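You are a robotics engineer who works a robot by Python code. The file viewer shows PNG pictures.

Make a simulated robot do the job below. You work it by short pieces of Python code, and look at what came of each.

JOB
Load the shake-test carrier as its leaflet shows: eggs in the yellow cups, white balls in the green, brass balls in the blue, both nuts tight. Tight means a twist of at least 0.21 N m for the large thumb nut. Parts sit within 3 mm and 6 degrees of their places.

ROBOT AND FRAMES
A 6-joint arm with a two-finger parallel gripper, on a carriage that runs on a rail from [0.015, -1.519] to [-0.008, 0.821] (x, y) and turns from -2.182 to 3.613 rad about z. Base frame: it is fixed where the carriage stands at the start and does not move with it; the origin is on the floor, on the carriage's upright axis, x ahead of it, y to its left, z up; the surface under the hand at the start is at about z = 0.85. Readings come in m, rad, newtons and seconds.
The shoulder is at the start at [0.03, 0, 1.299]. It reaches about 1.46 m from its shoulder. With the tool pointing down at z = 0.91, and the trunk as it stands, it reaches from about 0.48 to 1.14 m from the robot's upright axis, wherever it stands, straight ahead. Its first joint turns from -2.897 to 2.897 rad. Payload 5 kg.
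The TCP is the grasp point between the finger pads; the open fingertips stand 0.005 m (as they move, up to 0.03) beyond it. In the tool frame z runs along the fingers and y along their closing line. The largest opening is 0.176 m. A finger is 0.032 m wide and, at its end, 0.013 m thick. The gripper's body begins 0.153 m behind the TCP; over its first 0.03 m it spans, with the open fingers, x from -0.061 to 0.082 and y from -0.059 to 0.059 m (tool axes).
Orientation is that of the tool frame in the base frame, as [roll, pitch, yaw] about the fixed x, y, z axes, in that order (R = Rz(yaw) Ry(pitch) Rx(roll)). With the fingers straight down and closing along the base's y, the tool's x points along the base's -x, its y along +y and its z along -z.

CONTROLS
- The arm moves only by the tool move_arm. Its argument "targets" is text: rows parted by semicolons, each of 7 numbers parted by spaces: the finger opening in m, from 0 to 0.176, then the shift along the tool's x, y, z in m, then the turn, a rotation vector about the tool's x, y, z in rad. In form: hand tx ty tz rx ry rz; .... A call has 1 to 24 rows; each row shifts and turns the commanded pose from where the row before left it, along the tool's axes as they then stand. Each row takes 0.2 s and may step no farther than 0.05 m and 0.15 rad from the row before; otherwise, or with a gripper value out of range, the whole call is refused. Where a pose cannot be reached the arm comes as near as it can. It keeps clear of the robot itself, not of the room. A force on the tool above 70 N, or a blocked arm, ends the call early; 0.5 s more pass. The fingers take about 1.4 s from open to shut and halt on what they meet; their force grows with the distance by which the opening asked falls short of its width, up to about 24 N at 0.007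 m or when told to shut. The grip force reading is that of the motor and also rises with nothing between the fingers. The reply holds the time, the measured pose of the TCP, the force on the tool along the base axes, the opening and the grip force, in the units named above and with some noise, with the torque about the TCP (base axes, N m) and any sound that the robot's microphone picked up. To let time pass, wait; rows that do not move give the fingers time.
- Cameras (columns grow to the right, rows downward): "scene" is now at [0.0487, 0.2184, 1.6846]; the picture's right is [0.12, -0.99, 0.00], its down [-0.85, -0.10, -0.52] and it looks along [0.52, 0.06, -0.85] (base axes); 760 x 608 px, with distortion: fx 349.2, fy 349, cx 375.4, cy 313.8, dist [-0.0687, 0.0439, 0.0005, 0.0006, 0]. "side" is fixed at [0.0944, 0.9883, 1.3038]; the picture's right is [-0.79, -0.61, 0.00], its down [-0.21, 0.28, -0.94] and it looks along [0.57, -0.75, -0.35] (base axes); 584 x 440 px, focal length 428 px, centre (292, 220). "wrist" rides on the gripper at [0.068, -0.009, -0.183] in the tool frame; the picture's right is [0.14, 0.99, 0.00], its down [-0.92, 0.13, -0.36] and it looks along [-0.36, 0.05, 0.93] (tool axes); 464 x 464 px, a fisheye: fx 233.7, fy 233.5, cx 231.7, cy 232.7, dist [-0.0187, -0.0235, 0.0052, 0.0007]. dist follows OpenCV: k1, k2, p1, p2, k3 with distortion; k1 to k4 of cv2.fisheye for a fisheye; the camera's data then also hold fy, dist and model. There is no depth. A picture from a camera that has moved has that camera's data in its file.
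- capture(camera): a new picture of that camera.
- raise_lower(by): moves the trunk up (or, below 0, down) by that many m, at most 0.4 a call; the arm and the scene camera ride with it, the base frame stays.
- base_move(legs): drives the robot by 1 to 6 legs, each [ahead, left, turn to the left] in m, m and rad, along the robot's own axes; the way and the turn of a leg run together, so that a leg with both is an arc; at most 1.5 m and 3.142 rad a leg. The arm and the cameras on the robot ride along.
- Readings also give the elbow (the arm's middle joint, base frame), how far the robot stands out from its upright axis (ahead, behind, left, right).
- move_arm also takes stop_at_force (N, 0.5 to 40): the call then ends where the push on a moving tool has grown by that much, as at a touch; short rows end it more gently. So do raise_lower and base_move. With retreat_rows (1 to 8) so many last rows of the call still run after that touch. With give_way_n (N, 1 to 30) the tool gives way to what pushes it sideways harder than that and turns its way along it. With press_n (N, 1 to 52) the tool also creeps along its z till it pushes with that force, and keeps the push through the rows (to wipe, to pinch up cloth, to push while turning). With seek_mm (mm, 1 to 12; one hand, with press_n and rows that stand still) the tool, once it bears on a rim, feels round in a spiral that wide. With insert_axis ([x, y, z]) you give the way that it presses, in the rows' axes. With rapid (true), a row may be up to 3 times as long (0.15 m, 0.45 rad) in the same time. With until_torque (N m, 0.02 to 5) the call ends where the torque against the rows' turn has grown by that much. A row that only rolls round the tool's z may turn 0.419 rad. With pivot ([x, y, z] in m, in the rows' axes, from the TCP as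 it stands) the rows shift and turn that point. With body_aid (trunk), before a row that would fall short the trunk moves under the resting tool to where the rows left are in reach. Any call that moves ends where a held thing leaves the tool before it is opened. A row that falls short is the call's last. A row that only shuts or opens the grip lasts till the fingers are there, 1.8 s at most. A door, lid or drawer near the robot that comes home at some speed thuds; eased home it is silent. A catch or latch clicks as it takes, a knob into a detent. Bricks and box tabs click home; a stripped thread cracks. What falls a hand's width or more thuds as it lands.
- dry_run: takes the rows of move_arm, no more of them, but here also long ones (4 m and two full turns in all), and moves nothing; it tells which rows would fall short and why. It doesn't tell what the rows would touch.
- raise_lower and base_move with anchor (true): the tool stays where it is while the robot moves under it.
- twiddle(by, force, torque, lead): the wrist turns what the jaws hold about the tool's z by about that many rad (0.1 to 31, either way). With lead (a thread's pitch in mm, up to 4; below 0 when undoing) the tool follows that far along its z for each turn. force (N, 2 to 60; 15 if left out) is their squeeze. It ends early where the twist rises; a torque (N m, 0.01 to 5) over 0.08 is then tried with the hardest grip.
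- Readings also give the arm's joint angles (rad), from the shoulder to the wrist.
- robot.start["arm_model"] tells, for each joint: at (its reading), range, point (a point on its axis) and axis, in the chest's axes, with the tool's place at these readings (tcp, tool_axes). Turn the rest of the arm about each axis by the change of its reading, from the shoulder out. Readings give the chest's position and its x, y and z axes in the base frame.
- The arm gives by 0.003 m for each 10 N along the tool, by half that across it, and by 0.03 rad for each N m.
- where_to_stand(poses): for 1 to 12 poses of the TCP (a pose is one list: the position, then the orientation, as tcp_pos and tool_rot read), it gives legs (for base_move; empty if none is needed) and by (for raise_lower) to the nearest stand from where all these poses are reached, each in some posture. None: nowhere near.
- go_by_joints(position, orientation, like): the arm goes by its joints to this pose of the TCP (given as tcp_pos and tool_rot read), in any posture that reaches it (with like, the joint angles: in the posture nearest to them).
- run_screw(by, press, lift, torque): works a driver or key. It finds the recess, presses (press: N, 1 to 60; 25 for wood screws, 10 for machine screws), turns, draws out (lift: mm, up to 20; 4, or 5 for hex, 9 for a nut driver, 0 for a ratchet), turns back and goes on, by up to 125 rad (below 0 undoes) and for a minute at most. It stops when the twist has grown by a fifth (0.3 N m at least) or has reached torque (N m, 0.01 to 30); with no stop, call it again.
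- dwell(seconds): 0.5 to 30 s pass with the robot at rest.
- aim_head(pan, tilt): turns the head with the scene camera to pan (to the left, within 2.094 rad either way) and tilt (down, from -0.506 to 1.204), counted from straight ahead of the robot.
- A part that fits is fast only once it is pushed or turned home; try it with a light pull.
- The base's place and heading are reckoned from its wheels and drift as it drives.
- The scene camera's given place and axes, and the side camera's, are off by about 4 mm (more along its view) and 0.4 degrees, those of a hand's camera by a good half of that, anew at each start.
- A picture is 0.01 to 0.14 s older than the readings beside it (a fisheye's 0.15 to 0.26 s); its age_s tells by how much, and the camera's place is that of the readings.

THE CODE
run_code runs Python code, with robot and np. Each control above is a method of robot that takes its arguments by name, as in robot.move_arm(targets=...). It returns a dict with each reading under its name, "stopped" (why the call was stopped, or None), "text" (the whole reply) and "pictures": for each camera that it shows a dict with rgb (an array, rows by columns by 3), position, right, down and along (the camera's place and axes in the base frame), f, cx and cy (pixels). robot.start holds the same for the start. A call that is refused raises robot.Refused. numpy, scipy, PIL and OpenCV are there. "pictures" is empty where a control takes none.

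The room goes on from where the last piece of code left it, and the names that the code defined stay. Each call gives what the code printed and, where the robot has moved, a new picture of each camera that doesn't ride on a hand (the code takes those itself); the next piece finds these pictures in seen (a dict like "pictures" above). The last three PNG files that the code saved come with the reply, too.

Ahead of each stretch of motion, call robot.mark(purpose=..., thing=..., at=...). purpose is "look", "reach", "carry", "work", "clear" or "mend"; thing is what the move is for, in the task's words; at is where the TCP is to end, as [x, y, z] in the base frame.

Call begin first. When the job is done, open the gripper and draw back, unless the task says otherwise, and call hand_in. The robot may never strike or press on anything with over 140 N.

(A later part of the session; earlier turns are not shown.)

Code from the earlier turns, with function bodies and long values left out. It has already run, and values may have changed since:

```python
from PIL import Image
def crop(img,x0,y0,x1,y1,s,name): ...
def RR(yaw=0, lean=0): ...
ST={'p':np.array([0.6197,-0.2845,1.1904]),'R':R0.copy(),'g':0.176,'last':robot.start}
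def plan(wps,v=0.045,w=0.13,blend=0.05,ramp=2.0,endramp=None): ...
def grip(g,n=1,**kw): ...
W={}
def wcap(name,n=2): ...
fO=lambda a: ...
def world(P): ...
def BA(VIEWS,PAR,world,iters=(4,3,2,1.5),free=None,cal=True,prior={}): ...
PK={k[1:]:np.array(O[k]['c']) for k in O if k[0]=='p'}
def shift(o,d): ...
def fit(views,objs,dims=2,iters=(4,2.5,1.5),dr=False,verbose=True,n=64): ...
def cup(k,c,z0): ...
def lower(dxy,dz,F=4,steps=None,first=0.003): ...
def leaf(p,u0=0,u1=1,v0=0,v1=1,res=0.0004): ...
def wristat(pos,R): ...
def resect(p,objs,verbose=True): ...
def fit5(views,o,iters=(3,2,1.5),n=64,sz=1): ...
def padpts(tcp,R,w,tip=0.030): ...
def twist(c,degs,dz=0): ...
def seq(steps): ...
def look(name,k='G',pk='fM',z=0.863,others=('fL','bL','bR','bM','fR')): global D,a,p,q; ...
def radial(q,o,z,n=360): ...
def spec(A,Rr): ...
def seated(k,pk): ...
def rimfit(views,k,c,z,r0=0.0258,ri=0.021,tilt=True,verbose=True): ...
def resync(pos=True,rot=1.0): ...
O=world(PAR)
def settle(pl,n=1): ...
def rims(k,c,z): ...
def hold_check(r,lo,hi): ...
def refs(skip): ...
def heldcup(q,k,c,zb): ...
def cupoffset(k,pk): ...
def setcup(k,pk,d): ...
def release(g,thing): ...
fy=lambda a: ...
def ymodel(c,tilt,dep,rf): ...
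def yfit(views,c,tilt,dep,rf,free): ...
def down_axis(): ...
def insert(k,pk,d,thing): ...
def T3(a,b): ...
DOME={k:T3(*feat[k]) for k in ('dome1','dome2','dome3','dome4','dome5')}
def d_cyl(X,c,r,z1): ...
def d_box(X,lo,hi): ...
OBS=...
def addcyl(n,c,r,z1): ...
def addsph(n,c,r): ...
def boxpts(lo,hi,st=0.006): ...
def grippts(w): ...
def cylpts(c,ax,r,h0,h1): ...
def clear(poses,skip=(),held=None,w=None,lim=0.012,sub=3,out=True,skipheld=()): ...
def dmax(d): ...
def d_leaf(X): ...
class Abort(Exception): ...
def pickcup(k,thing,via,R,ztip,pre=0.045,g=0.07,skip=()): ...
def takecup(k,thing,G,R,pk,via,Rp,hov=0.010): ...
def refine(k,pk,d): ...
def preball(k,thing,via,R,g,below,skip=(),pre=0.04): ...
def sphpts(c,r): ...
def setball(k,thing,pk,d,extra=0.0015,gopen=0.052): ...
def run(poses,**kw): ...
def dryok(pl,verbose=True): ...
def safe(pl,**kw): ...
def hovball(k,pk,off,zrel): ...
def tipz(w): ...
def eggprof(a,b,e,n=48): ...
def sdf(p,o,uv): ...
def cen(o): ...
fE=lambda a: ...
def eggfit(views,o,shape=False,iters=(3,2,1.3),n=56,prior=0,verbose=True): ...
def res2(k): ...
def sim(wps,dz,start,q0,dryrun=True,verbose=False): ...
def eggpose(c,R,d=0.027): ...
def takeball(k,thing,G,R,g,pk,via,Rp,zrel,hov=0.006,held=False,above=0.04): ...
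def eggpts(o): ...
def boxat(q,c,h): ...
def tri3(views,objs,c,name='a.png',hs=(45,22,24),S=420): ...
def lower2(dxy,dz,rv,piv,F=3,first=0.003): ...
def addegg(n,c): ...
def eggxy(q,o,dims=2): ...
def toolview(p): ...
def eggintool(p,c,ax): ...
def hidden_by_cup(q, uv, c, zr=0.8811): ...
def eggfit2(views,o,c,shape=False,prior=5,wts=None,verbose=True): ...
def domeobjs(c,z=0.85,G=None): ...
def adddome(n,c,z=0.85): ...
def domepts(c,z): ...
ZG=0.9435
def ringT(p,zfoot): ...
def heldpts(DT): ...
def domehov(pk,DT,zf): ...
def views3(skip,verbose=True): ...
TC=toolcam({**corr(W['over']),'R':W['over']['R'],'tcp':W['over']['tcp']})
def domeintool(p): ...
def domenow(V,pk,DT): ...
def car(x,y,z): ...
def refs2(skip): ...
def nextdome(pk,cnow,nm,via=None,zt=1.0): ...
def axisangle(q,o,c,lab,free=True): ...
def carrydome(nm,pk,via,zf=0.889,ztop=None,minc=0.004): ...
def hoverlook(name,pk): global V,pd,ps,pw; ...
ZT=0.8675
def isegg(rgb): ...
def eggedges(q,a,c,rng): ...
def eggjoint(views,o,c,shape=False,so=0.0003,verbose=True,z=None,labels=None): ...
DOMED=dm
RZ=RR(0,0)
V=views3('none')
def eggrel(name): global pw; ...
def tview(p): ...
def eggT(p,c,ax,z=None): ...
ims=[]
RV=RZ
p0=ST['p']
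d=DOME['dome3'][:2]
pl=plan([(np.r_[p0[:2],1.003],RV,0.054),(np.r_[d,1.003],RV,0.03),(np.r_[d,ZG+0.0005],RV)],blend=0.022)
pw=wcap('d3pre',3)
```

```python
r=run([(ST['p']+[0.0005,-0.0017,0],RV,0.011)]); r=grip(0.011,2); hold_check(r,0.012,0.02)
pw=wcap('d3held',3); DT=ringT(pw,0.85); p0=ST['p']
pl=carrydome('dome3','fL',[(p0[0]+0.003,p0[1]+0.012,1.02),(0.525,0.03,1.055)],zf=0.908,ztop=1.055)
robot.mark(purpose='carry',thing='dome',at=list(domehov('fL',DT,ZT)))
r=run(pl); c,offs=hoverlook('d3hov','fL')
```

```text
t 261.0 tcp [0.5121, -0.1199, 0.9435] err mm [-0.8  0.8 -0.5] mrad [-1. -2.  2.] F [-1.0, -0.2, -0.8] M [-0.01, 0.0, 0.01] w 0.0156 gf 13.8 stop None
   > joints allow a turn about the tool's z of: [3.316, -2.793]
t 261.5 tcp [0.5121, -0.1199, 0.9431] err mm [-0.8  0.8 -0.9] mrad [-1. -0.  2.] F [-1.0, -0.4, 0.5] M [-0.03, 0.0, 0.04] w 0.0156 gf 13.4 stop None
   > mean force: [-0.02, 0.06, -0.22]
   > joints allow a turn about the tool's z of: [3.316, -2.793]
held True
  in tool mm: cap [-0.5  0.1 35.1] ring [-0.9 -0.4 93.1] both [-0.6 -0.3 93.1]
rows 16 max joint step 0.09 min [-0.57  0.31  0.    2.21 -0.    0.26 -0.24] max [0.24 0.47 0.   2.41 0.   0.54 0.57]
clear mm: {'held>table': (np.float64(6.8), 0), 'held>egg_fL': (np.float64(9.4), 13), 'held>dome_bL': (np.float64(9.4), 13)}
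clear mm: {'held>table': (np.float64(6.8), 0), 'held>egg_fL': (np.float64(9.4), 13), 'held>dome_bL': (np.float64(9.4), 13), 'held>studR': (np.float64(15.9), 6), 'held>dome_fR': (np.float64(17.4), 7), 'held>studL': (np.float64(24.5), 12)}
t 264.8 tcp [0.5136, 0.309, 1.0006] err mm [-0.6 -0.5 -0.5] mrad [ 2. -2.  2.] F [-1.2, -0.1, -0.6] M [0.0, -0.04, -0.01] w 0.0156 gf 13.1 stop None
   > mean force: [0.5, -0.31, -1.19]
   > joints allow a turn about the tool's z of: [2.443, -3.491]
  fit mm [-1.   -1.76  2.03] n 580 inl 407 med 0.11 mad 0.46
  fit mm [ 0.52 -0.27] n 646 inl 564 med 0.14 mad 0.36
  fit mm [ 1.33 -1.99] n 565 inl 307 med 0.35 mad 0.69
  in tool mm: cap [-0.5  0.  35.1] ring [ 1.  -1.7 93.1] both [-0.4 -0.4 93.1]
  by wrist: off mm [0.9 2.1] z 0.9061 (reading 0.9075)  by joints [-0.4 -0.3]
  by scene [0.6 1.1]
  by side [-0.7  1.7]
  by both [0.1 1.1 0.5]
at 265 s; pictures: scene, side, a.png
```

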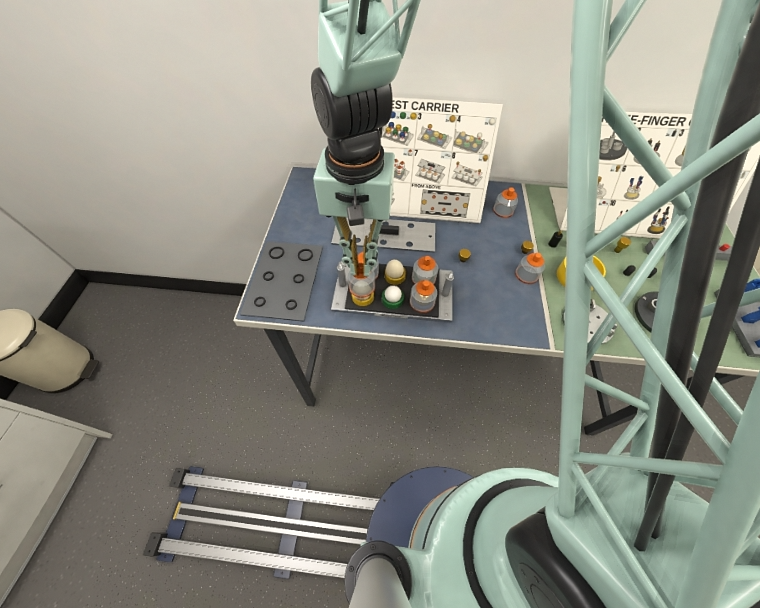

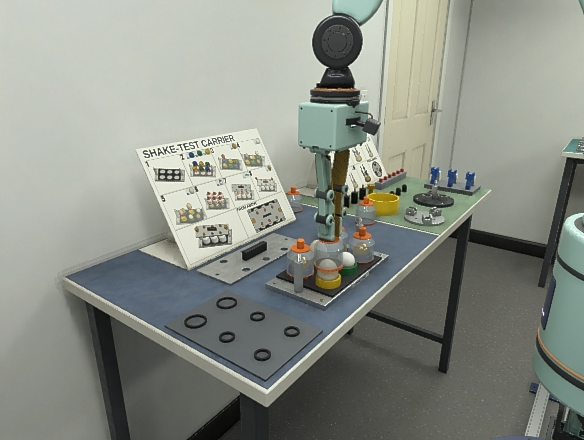

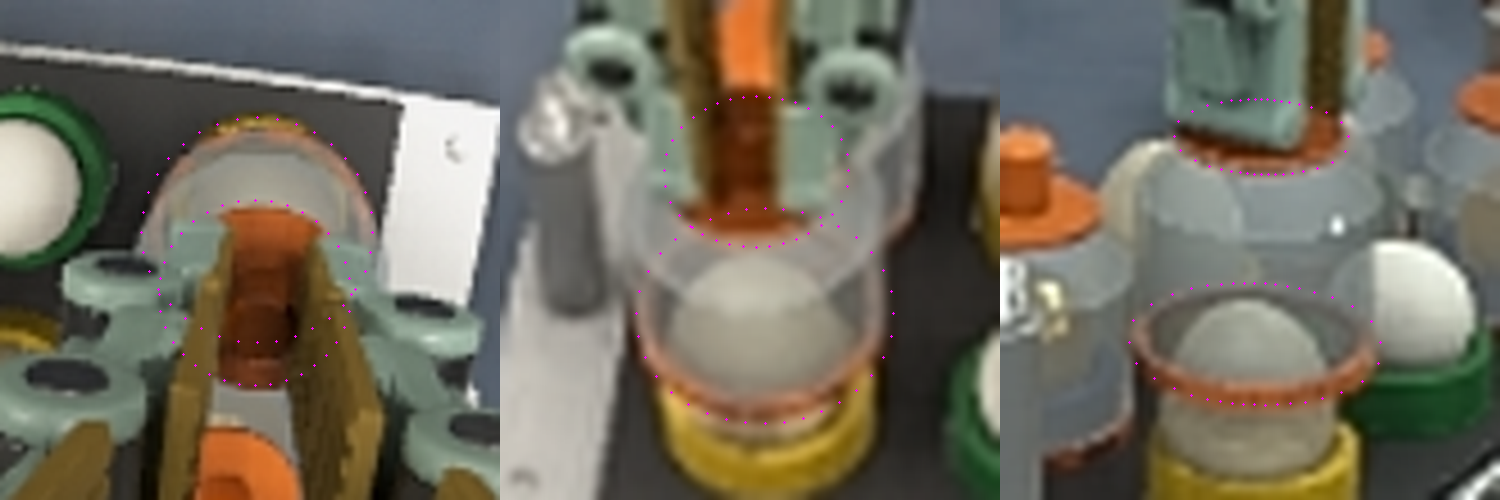

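```python
r=lower([-0.0002,-0.0007],0.0425,F=2.5); ST['R']=RV
c,offs=hoverlook('d3in','fL')
```

```text
t 267.7 tcp [0.5123, 0.3091, 0.9605] err mm [-1.7  0.3  1.9] mrad [-1. -0.  2.] F [0.4, -0.7, 0.0] M [0.02, -0.02, -0.01] w 0.0156 gf 13.1 stop stopped in row 12: the force on the tool changed by as much as was asked; the commanded pose now lies on the row's line, as far along as the tool got
   > joints allow a turn about the tool's z of: [2.443, -3.491]
   > stopped in row 12: the force on the tool changed by as much as was asked; the commanded pose now lies on the row's line, as far along as the tool got
  fit mm [-0.07 -0.38  0.75] n 437 inl 327 med 0.07 mad 0.41
  fit mm [ 0.24 -0.26] n 594 inl 475 med 0.09 mad 0.37
  fit mm [ 1.21 -1.98] n 557 inl 302 med 0.34 mad 0.68
  in tool mm: cap [-0.5 -0.1 35.1] ring [-0.7 -0.3 93.1] both [-0.6 -0.1 93.1]
  by wrist: off mm [-0.9  1.2] z 0.8664 (reading 0.8674)  by joints [-1.9 -0.4]
  by scene [-1.1  0.9]
  by side [-0.8  1.7]
  by both [-0.8  1.1 -0.3]
at 268 s; pictures: scene, side, a.png
```

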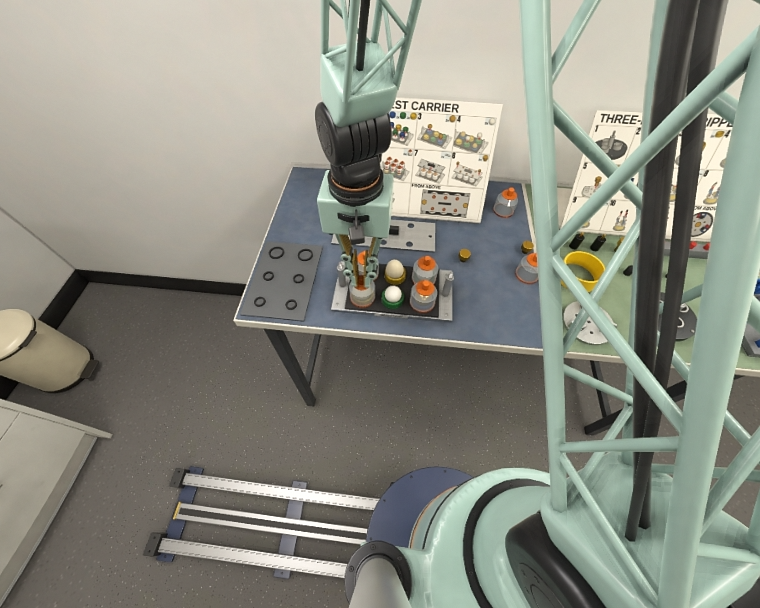

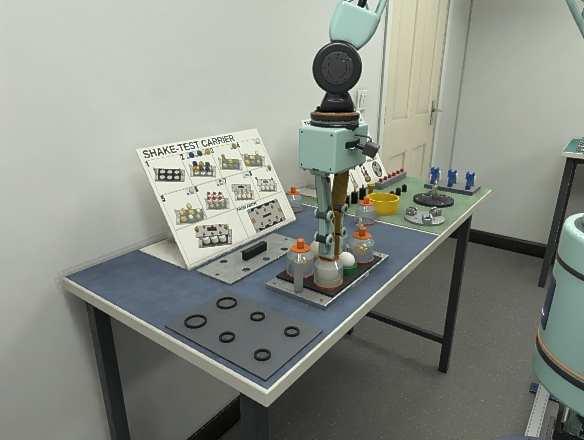

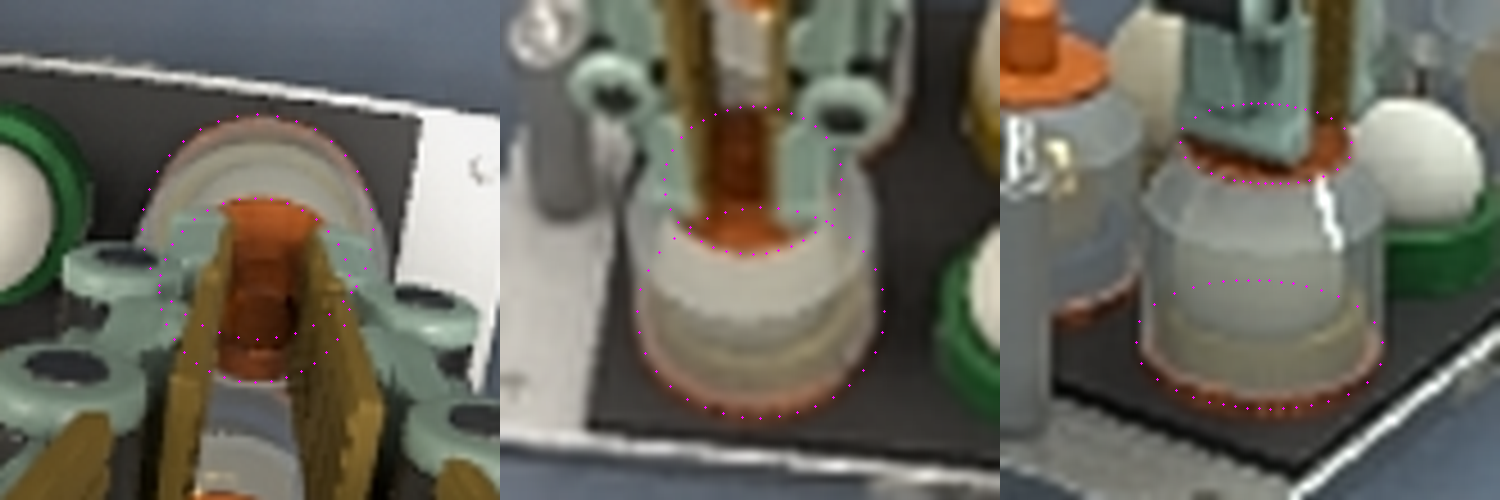

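```python
print(O['hbL'])
r=run([(ST['p']+[0.0005,-0.0007,0],RV,ST['g'])]*3)
c,offs=hoverlook('d3in2','fL')
```

```text
{'t': 'hole', 'c': [np.float64(0.7811813292387259), np.float64(0.3532814551701162)], 'z0': 0.85, 'z1': np.float64(0.8540578142366225), 'r': np.float64(0.010091678335615022), 'f': <function <lambda> at 0x7fa02e25d1c0>}
t 268.4 tcp [0.5141, 0.309, 0.9613] err mm [1.3 0.6 0.8] mrad [-1. -2.  2.] F [-0.2, 0.2, -0.9] M [0.0, -0.02, 0.0] w 0.0156 gf 12.9 stop None
   > mean force: [-0.28, 0.08, 0.3]
   > joints allow a turn about the tool's z of: [2.443, -3.491]
  fit mm [-0.79 -1.93  0.49] n 433 inl 321 med 0.12 mad 0.44
  fit mm [ 0.21 -0.36] n 592 inl 497 med 0.11 mad 0.37
  fit mm [ 1.13 -1.81] n 558 inl 314 med 0.31 mad 0.63
  in tool mm: cap [-0.6  0.1 35.1] ring [-0.8 -0.2 93.1] both [-0.5 -0.1 93.1]
  by wrist: off mm [1.  0.6] z 0.8664 (reading 0.8682)  by joints [ 0.1 -0.5]
  by scene [ 0.2 -0.2]
  by side [0.3 1.1]
  by both [ 0.5  0.1 -0.3]
at 268 s; pictures: scene, side, a.png
```

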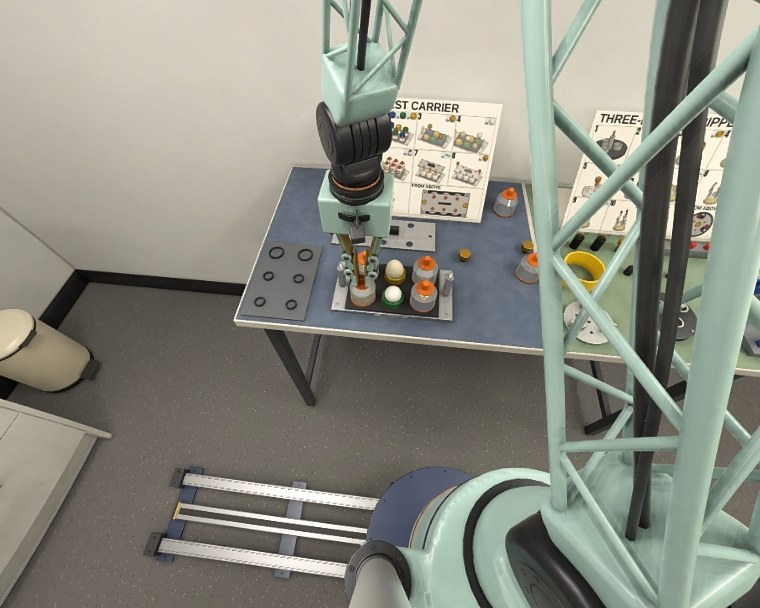

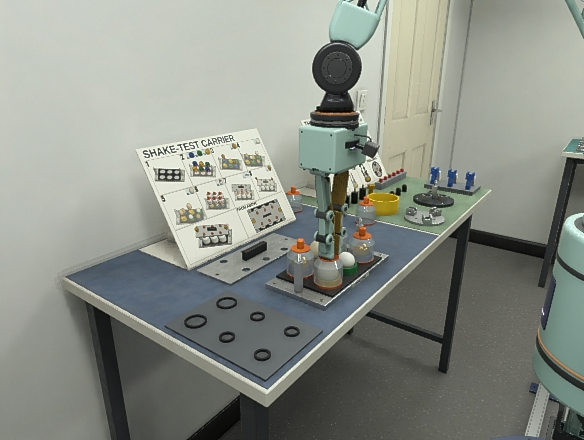

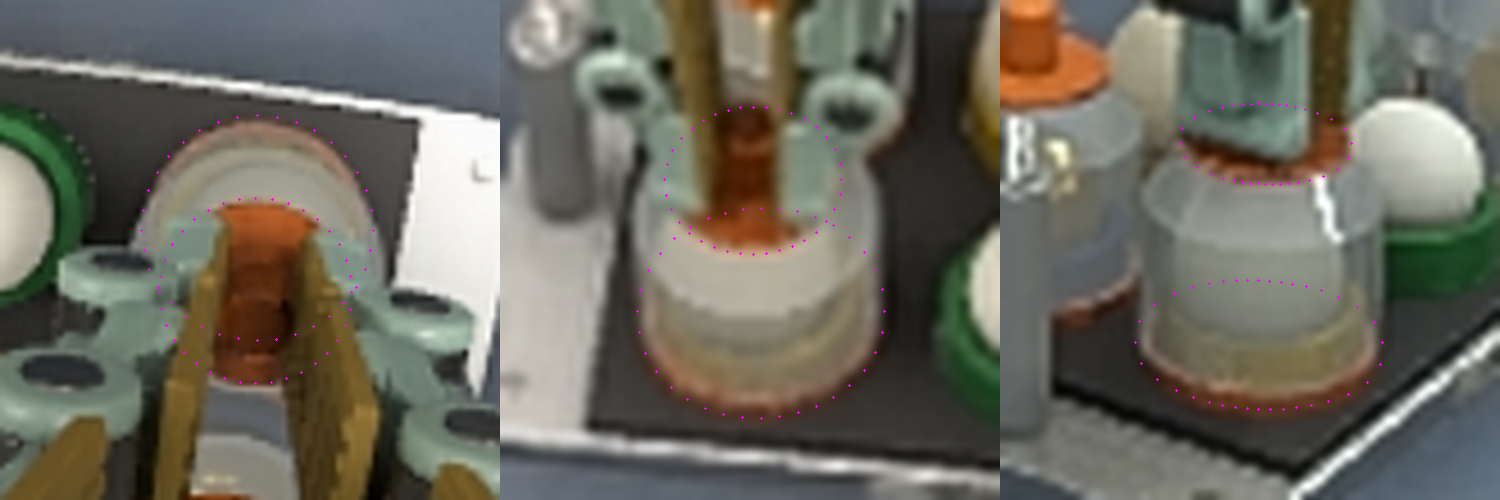

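```python
DOME['dome4'][:2]+=[0.0005,-0.001]
pl=settle(nextdome('fL',PK['fL']+[0.0006,0.0002],'dome4',zt=1.005))
release(0.03,'dome')
robot.mark(purpose='reach',thing='dome',at=list(pl[-1][0]))
r=run(pl); pw=wcap('d4pre',3); DT=ringT(pw,0.85)
def closedome(name):
    global DT,pw
    d=RV@np.r_[DT[:2],0]; sh=np.r_[0,d[1]*0.8,0] if abs(d[1])>0.001 else np.zeros(3)
    if sh.any(): run([(ST['p']+sh,RV,0.011)])
    r=grip(0.011,2); hold_check(r,0.012,0.02); pw=wcap(name,3); DT=ringT(pw,0.85)
closedome('d4held'); p0=ST['p']
pl=carrydome('dome4','fM',[(p0[0]-0.005,p0[1]+0.012,1.02),(0.59,0.05,1.055)],zf=0.889,ztop=1.055)
robot.mark(purpose='carry',thing='dome',at=list(domehov('fM',DT,ZT)))
r=run(pl); c,offs=hoverlook('d4hov','fM')
```

```text
rows 14 max joint step 0.08 min [-0.57  0.44  0.    2.13 -0.    0.4  -0.17] max [ 0.17  0.6   0.    2.27 -0.    0.51  0.57]
clear mm: {'dome4': (np.float64(3.0), 13), 'dome_fL': (np.float64(6.1), 0)}
t 269.2 tcp [0.514, 0.309, 0.9613] err mm [1.2 0.6 0.8] mrad [-1. -2.  2.] F [0.7, 0.4, -0.5] M [0.01, -0.03, 0.03] w 0.0297 gf 0.0 stop None
   > mean force: [0.01, 0.08, -0.19]
   > joints allow a turn about the tool's z of: [2.443, -3.491]
t 272.6 tcp [0.6535, -0.107, 0.9453] err mm [ 4.6 -0.4  1.8] mrad [2. 0. 2.] F [0.1, -0.2, 0.1] M [0.04, 0.03, 0.01] w 0.0297 gf 0.1 stop None
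   > joints allow a turn about the tool's z of: [3.142, -2.793]
  in tool mm: cap [ 3.   0.5 37.3] ring [ 2.6 -0.1 95.3] both [ 3.   0.3 95.3]
t 273.6 tcp [0.6533, -0.107, 0.9452] err mm [ 4.4 -0.4  1.7] mrad [-1. -2.  2.] F [-0.3, 0.4, 0.8] M [-0.01, -0.01, 0.01] w 0.0161 gf 14.1 stop None
   > mean force: [0.07, 0.07, -0.2]
   > joints allow a turn about the tool's z of: [3.142, -2.793]
held True
  in tool mm: cap [ 3.7  0.  37.2] ring [ 3.3  0.2 95.2] both [ 3.6  0.1 95.2]
rows 15 max joint step 0.08 min [-0.45  0.35  0.    2.13 -0.    0.37 -0.17] max [ 0.17  0.57  0.    2.31 -0.    0.54  0.45]
clear mm: {'held>table': (np.float64(4.2), 0), 'held>ball_fM': (np.float64(7.5), 12), 'held>cup_fM': (np.float64(8.2), 12), 'held>dome_fR': (np.float64(8.7), 11), 'held>dome_fL': (np.float64(9.6), 11), 'held>studR': (np.float64(13.4), 6)}
clear mm: {'held>table': (np.float64(4.2), 0), 'held>ball_fM': (np.float64(7.5), 12), 'held>cup_fM': (np.float64(8.2), 12), 'held>dome_fR': (np.float64(8.7), 11), 'held>dome_fL': (np.float64(9.6), 11), 'held>studR': (np.float64(13.4), 6), 'held>dome_bR': (np.float64(15.6), 8), 'held>cup_fL': (np.float64(16.9), 12), 'held>cup_fR': (np.float64(16.9), 12), 'held>cup_bM': (np.float64(16.9), 12), 'held>egg_bM': (np.float64(19.2), 12), 'held>egg_fL': (np.float64(20.4), 12), 'held>ball_fR': (np.float64(20.6), 12), 'held>tray': (np.float64(24.0), 12)}
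t 276.8 tcp [0.5214, 0.2348, 0.9827] err mm [ 2.3 -2.5 -1.5] mrad [ 2. -2.  2.] F [0.6, -0.2, -0.1] M [-0.03, -0.05, 0.03] w 0.0161 gf 13.9 stop None
   > mean force: [0.26, -0.26, -0.36]
   > joints allow a turn about the tool's z of: [2.443, -3.491]
  fit mm [-0.18 -2.09  0.89] n 413 inl 326 med 0.08 mad 0.40
  fit mm [ 0.67 -0.11] n 451 inl 386 med -0.05 mad 0.28
  fit mm [ 1.22 -1.84] n 585 inl 371 med 0.18 mad 0.53
  in tool mm: cap [ 3.6  0.2 37.2] ring [ 3.4  0.2 95.2] both [ 3.6  0.2 95.2]
  by wrist: off mm [2.3 1.1] z 0.8865 (reading 0.8875)  by joints [ 2.5 -2.3]
  by scene [ 1.3 -0.6]
  by side [ 1.7 -0.9]
  by both [ 1.2 -0.5  0.2]
at 277 s; pictures: scene, side, a.png
```

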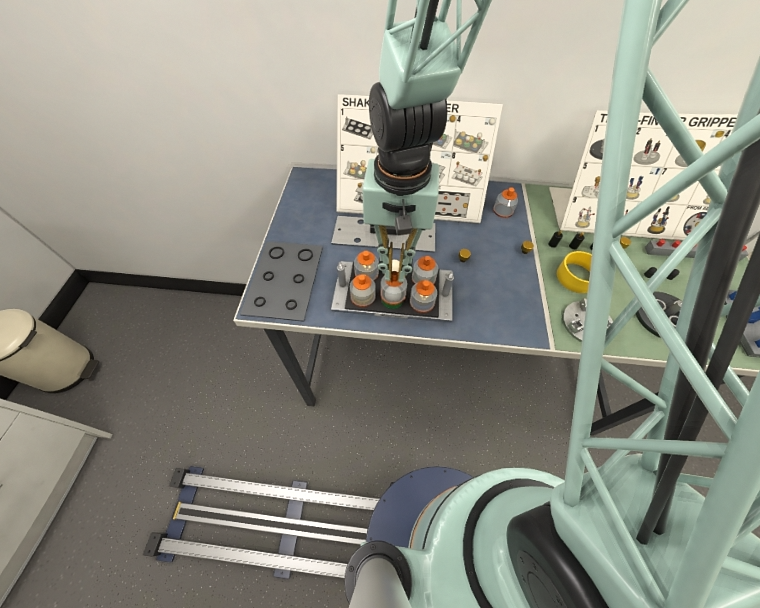

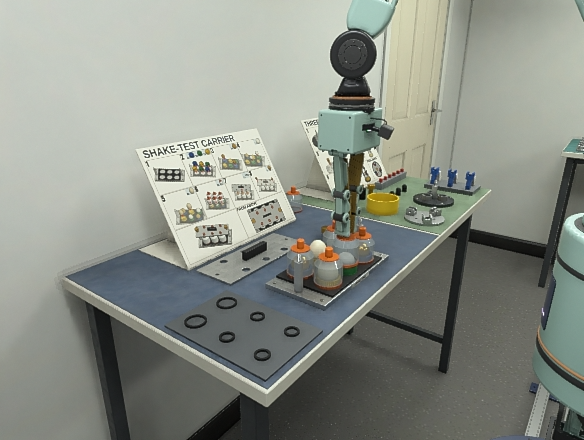

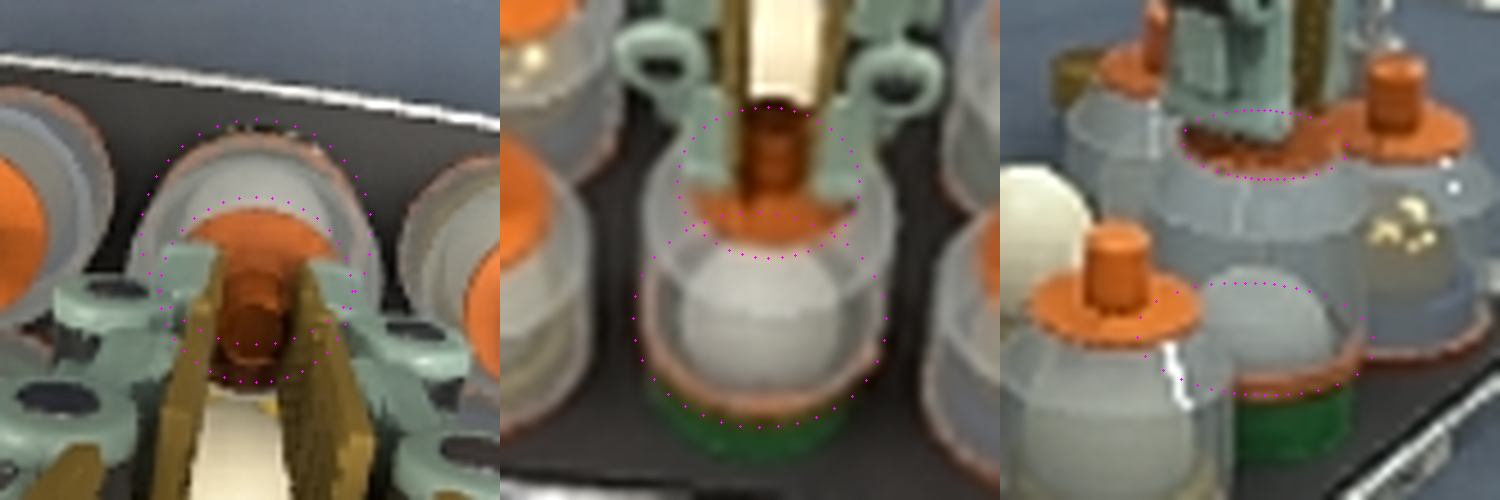

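```python
def Rpic(q): return np.array([q['right'],q['down'],q['along']]).T@np.array([TC['right'],TC['down'],TC['along']])
def domenow(V,pk,DT):
    Rn=Rpic(V[0]); c=V[0]['position']+Rn@(DT-TC['position']); print('  by wrist: off mm',((c[:2]-PK[pk])*1e3).round(1),'z %.4f'%c[2],'(reading %.4f)'%(pw['tcp']+Rn@DT)[2],' by joints',(((pw['tcp']+Rn@DT)[:2]-PK[pk])*1e3).round(1))
    o=domeobjs(c[:2],c[2]); out=[c[:2]-PK[pk]]
    x,L=fit(V[1:],o[:2],dims=3,iters=(1.5,1.1),verbose=False); print('  by both',((x+np.r_[out[0],0])*1e3).round(1)); out.append(x[:2]+out[0])
    return c,out
c,offs=domenow(V,'fM',DT)
m=(offs[0]+offs[1])/2; print(m)
r=lower(-0.65*m,0.0235,F=2.5); ST['R']=RV
c,offs=hoverlook('d4in','fM')
```

```text
by wrist: off mm [ 2.7 -0.2] z 0.8865 (reading 0.8875)  by joints [ 2.6 -2.7]
  by both [ 1.3 -0.5  0.2]
[ 0.002  -0.0004]
t 279.1 tcp [0.5199, 0.2376, 0.9633] err mm [2.1 0.1 2.6] mrad [-1. -0.  2.] F [-0.2, 0.3, -0.2] M [-0.02, 0.01, -0.02] w 0.0161 gf 13.2 stop stopped in row 9: the force on the tool changed by as much as was asked; the commanded pose now lies on the row's line, as far along as the tool got
   > joints allow a turn about the tool's z of: [2.443, -3.491]
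   > stopped in row 9: the force on the tool changed by as much as was asked; the commanded pose now lies on the row's line, as far along as the tool got
  fit mm [-0.38 -2.51  1.34] n 339 inl 256 med 0.04 mad 0.46
  fit mm [ 0.52 -0.01] n 496 inl 433 med -0.04 mad 0.27
  fit mm [ 1.25 -1.86] n 580 inl 370 med 0.20 mad 0.53
  in tool mm: cap [ 3.5  0.2 37.2] ring [ 3.4  0.3 95.2] both [ 3.5  0.2 95.2]
  by wrist: off mm [1.  0.2] z 0.8665 (reading 0.8681)  by joints [1.  0.1]
  by both [0.4 0.3 0.2]
at 279 s; pictures: scene, side, a.png
```

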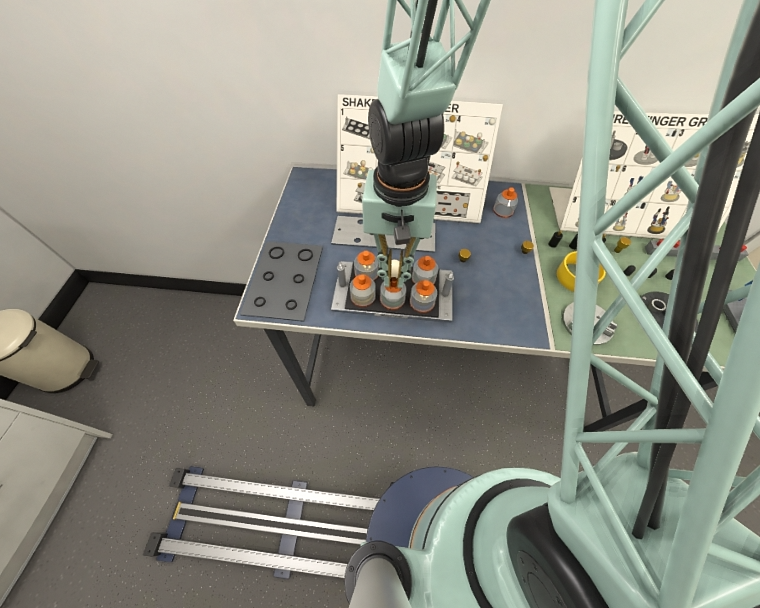

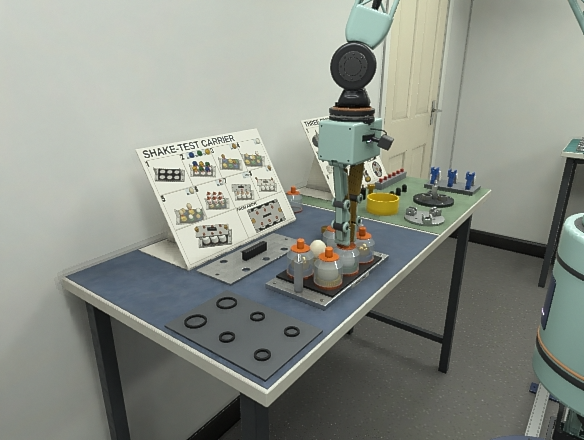

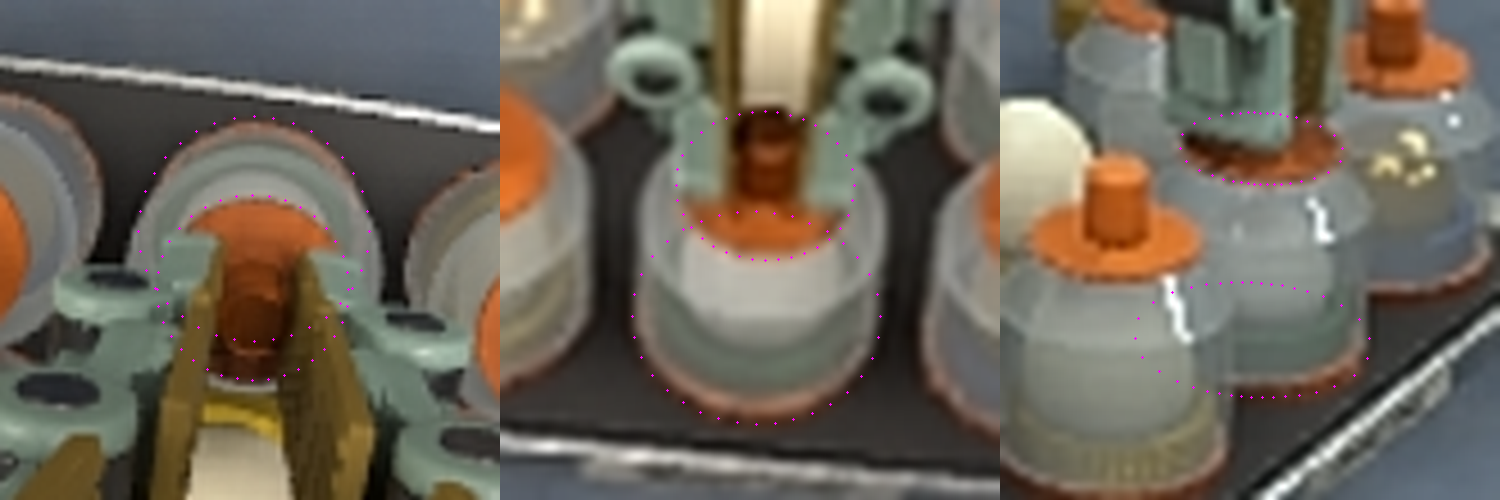

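```python
DOMED_=dict(DOMED); DOMED={k:DOMED_[k] for k in ('bL','fR')}; q1=resect(W['d1pre'],refs2('none'),False); DOMED=DOMED_
x,L=fit([q1,V[1]],domeobjs(DOME['dome5'])[:2],dims=2,iters=(3,2,1.2)); print(L[0]['c']); DOME['dome5'][:2]=L[0]['c']; adddome('dome5',DOME['dome5'])
DOMED['fM']=PK['fM']+[0.0007,0.0002]; adddome('dome_fM',DOMED['fM'],ZT); p0=ST['p']; d=DOME['dome5'][:2]
sv=ST['g']; ST['g']=0.03
pl=plan([(np.r_[p0[:2],1.005],RV,0.03),((0.78,-0.04,1.015),RV),(np.r_[d,1.005],RV),(np.r_[d,ZG],RV)],blend=0.03,endramp=4); ST['g']=sv
pl=settle(pl); safe(pl,minc=0.002); clear(pl,lim=0.05)
release(0.03,'dome')
robot.mark(purpose='reach',thing='dome',at=list(pl[-1][0]))
r=run(pl); pw=wcap('d5pre',3); DT=ringT(pw,0.85); crop(pw['rgb'],0,0,464,464,2,'a.png')
```

```text
fit mm [-1.4  -0.57] n 144 inl 107 med 0.03 mad 0.44
[ 0.8875 -0.0624]
rows 17 max joint step 0.11 min [-0.45  0.44  0.    1.56 -0.    0.36 -0.07] max [ 0.07  0.82  0.    2.31 -0.    0.82  0.45]
clear mm: {'dome5': (np.float64(3.0), 15), 'dome_fM': (np.float64(6.9), 0)}
clear mm: {'dome5': (np.float64(3.0), 15), 'dome_fM': (np.float64(6.9), 0), 'leaflet': (np.float64(15.3), 15), 'dome_fR': (np.float64(24.6), 0), 'dome_fL': (np.float64(25.0), 0), 'dome_bR': (np.float64(30.2), 2), 'ball_fM': (np.float64(32.0), 0), 'egg_fL': (np.float64(40.3), 0), 'studR': (np.float64(41.6), 3), 'dome_bL': (np.float64(44.4), 0), 'ball_fR': (np.float64(46.4), 0), 'egg_bM': (np.float64(47.0), 0)}
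t 279.8 tcp [0.5199, 0.2376, 0.9632] err mm [ 0.   0.  -0.1] mrad [-1. -0.  2.] F [0.3, -1.2, 0.5] M [-0.02, -0.01, 0.0] w 0.0299 gf 0.0 stop None
   > mean force: [-0.01, 0.17, -0.03]
   > joints allow a turn about the tool's z of: [2.443, -3.491]
t 283.4 tcp [0.8873, -0.062, 0.9441] err mm [-0.2  0.4  0.6] mrad [-1.  2.  2.] F [-0.2, 0.5, -0.6] M [-0.01, 0.06, 0.01] w 0.0299 gf 0.0 stop None
   > joints allow a turn about the tool's z of: [2.967, -2.793]
  in tool mm: cap [ 1.4  0.4 36.1] ring [-0.4  0.5 94.1] both [ 0.6  1.2 94.1]
at 283 s; pictures: scene, side, a.png
```

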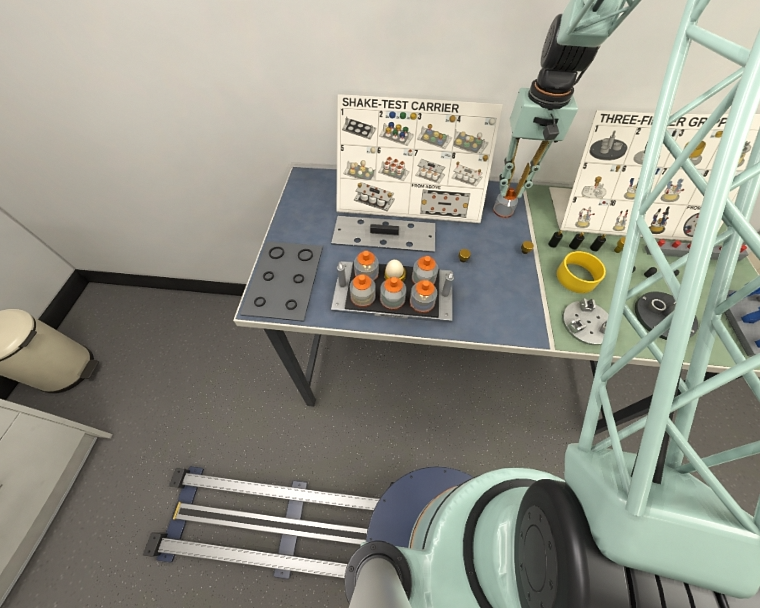

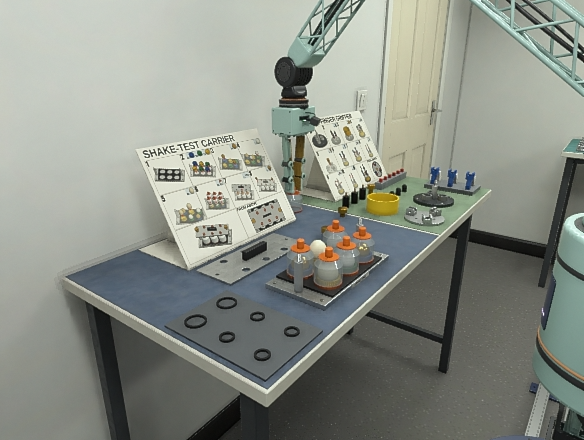

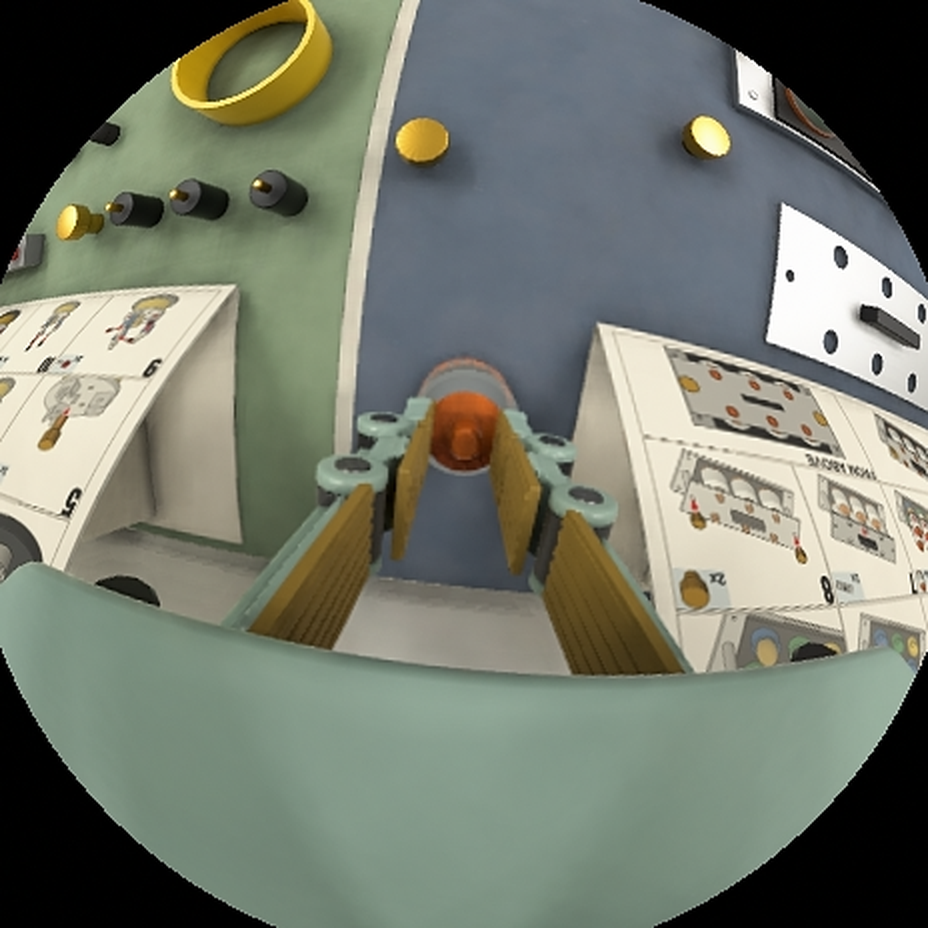

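```python
r=grip(0.011,2); hold_check(r,0.012,0.02); pw=wcap('d5held',3); DT=ringT(pw,0.85)
RV=RR(-90,0); OBS.pop('dome5'); HD=heldpts(DT); p0=ST['p']; hov=domehov('bM',DT,0.908)
wps=[(p0+[-0.015,-0.002,0.06],RZ),((0.78,-0.02,1.035),RR(-22)),((0.66,0.18,1.052),RR(-75)),(np.r_[hov[:2],1.052],RV),(hov,RV)]
pl=settle(plan(wps,blend=0.035,endramp=4),2); safe(pl,held=HD,w=0.016,minc=0.004); clear(pl,held=HD,w=0.016,lim=0.03)
robot.mark(purpose='carry',thing='dome',at=list(domehov('bM',DT,ZT)))
r=run(pl); c,offs=hoverlook('d5hov','bM')
```

```text
t 284.6 tcp [0.8881, -0.0632, 0.9433] err mm [ 0.6 -0.8 -0.2] mrad [-1. -0.  2.] F [1.1, 0.5, 0.9] M [-0.04, -0.01, 0.01] w 0.016 gf 13.4 stop None
   > mean force: [-0.12, -0.24, -0.17]
   > joints allow a turn about the tool's z of: [2.967, -2.793]
held True
  in tool mm: cap [-0.1  0.1 35.3] ring [-0.8  0.3 93.3] both [-0.3  0.1 93.3]
rows 19 max joint step 0.19 min [-0.4   0.44  0.    1.58 -0.    0.48 -0.07] max [ 0.07  0.8   0.    2.16 -0.    0.79  1.98]
clear mm: {'held>table': (np.float64(6.0), 0), 'held>dome_fM': (np.float64(8.7), 16), 'held>dome_bL': (np.float64(9.7), 16), 'held>egg_bM': (np.float64(9.7), 16), 'held>dome_bR': (np.float64(10.2), 16)}
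clear mm: {'held>table': (np.float64(6.0), 0), 'held>dome_fM': (np.float64(8.7), 16), 'held>dome_bL': (np.float64(9.7), 16), 'held>egg_bM': (np.float64(9.7), 16), 'held>dome_bR': (np.float64(10.2), 16), 'leaflet': (np.float64(18.4), 0), 'held>ball_bR': (np.float64(25.3), 16), 'held>ball_bL': (np.float64(25.4), 16), 'held>ball_fM': (np.float64(25.7), 16), 'held>cup_bM': (np.float64(27.1), 16), 'held>leaflet': (np.float64(29.2), 3)}
t 288.6 tcp [0.5868, 0.2402, 1.0008] err mm [-0.4  1.9 -0.5] mrad [ 1. -4.  0.] F [-0.3, 0.6, -0.1] M [0.03, 0.0, -0.02] w 0.016 gf 13.7 stop None
   > mean force: [-0.07, -0.39, -0.99]
   > joints allow a turn about the tool's z of: [1.047, -4.887]
  fit mm [-1.   -0.07  0.45] n 663 inl 619 med -0.01 mad 0.33
  fit mm [ 0.79 -0.09] n 685 inl 667 med 0.02 mad 0.26
  fit mm [ 1.04 -1.95] n 604 inl 418 med 0.16 mad 0.48
  in tool mm: cap [-0.1 -0.2 35.3] ring [-0.5  0.2 93.3] both [-0.3 -0.2 93.3]
  by wrist: off mm [-0.5  1.6] z 0.9069 (reading 0.9075)  by joints [-0.4  2. ]
  by both [-1.6  1.  -1.1]
at 289 s; pictures: scene, side, a.png
```

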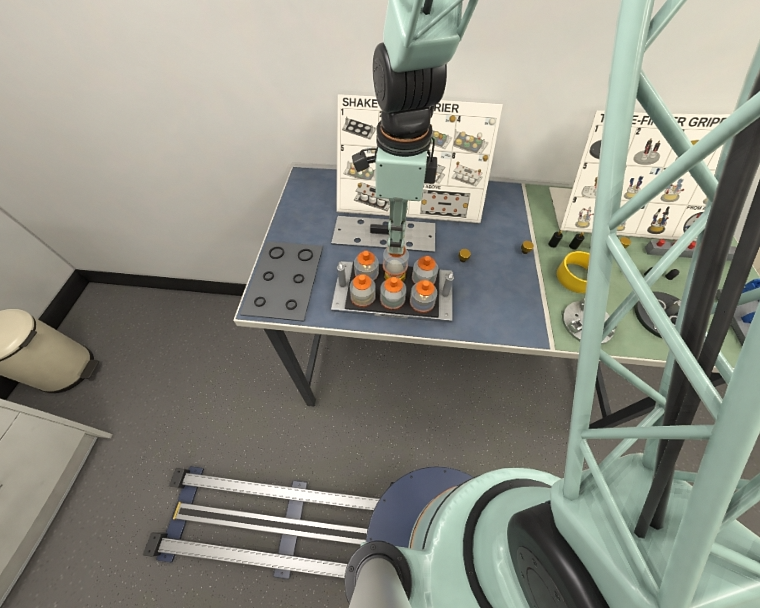

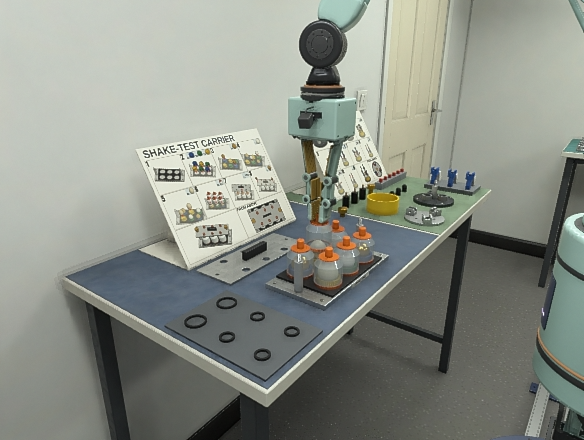

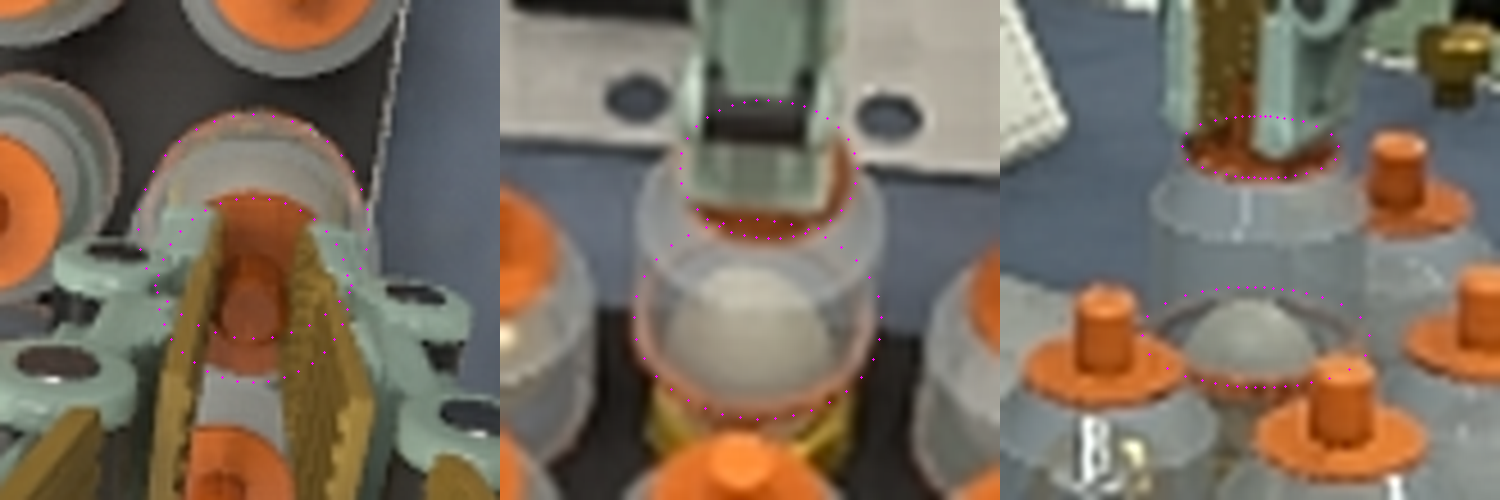

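```python
r=lower([0.0006,-0.0007],0.043,F=2.5); ST['R']=RV
c,offs=hoverlook('d5in','bM')
```

```text
t 291.5 tcp [0.5869, 0.2378, 0.9625] err mm [-0.9  0.2  4.2] mrad [-1. -2.  0.] F [0.2, 0.1, 0.4] M [0.0, 0.0, -0.03] w 0.016 gf 13.6 stop stopped in row 12: the force on the tool changed by as much as was asked; the commanded pose now lies on the row's line, as far along as the tool got
   > joints allow a turn about the tool's z of: [1.047, -4.887]
   > stopped in row 12: the force on the tool changed by as much as was asked; the commanded pose now lies on the row's line, as far along as the tool got
  fit mm [-1.07  0.55  0.51] n 668 inl 593 med 0.08 mad 0.33
  fit mm [ 0.7  -0.01] n 682 inl 668 med 0.01 mad 0.27
  fit mm [ 1.11 -1.87] n 603 inl 409 med 0.14 mad 0.47
  in tool mm: cap [-0.2 -0.3 35.3] ring [-0.1 -0.4 93.3] both [-0.2 -0.3 93.3]
  by wrist: off mm [ 0.5 -1.1] z 0.8679 (reading 0.8692)  by joints [-0.3 -0.5]
  by both [-0.2 -2.  -1.5]
at 291 s; pictures: scene, side, a.png
```

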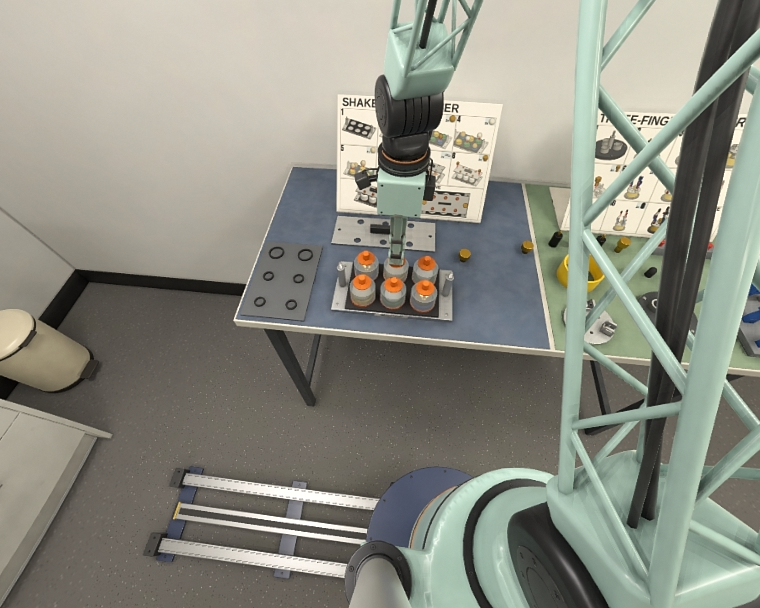

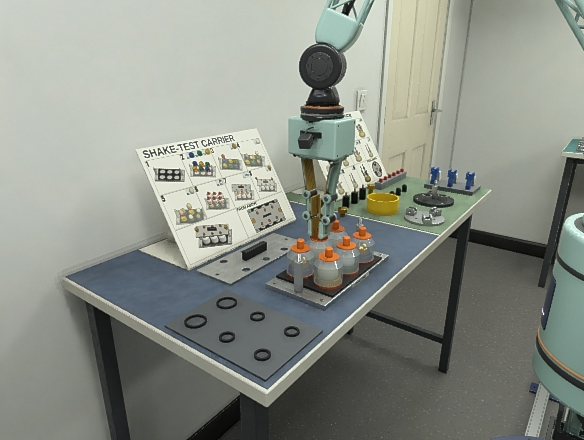

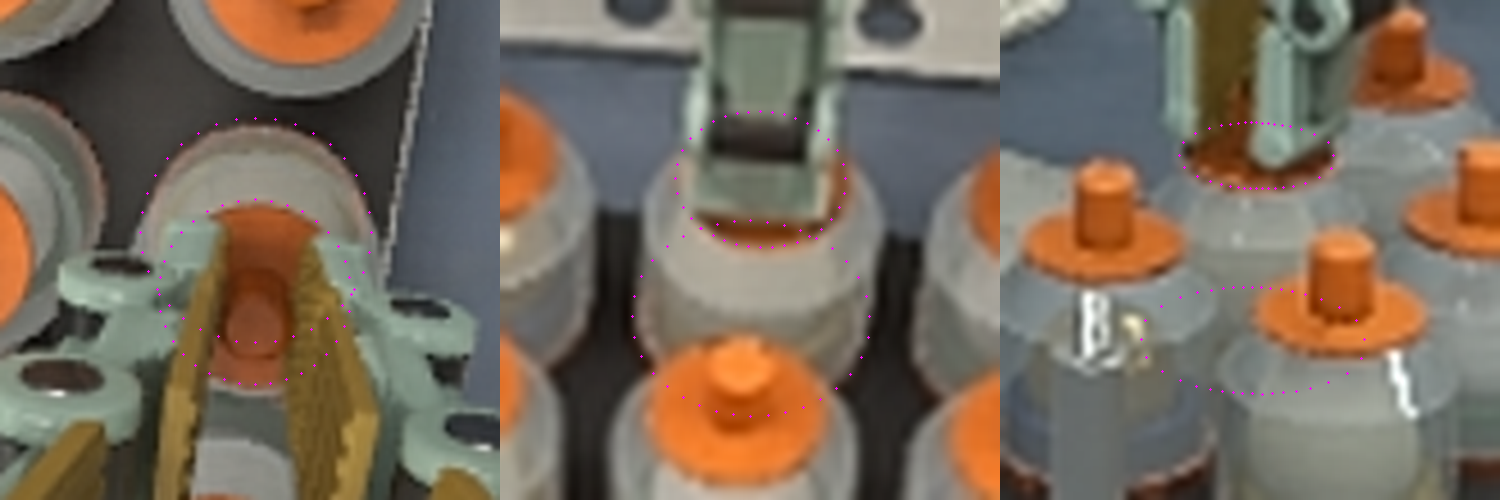

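```python
r=run([(ST['p']+[0.0,0.0006,0],RV,ST['g'])]*3)
c,offs=hoverlook('d5in2','bM')
```

```text
t 292.1 tcp [0.5885, 0.2388, 0.9621] err mm [ 1.6  0.4 -0.4] mrad [-1. -2.  0.] F [0.0, 0.5, -1.0] M [0.0, 0.02, 0.0] w 0.016 gf 14.0 stop None
   > mean force: [-0.11, -0.13, 0.16]
   > joints allow a turn about the tool's z of: [1.047, -4.887]
  fit mm [ 0.42 -0.42  1.33] n 667 inl 559 med 0.05 mad 0.33
  fit mm [0.68 0.  ] n 683 inl 673 med 0.01 mad 0.26
  fit mm [ 1.03 -1.85] n 607 inl 416 med 0.12 mad 0.44
  in tool mm: cap [-0.1 -0.1 35.3] ring [ 0.1  0.5 93.3] both [-0.1 -0.  93.3]
  by wrist: off mm [ 0.4 -0.2] z 0.8678 (reading 0.8688)  by joints [1.5 0.5]
  by both [-0.3 -0.9 -1.4]
at 292 s; pictures: scene, side, a.png
```

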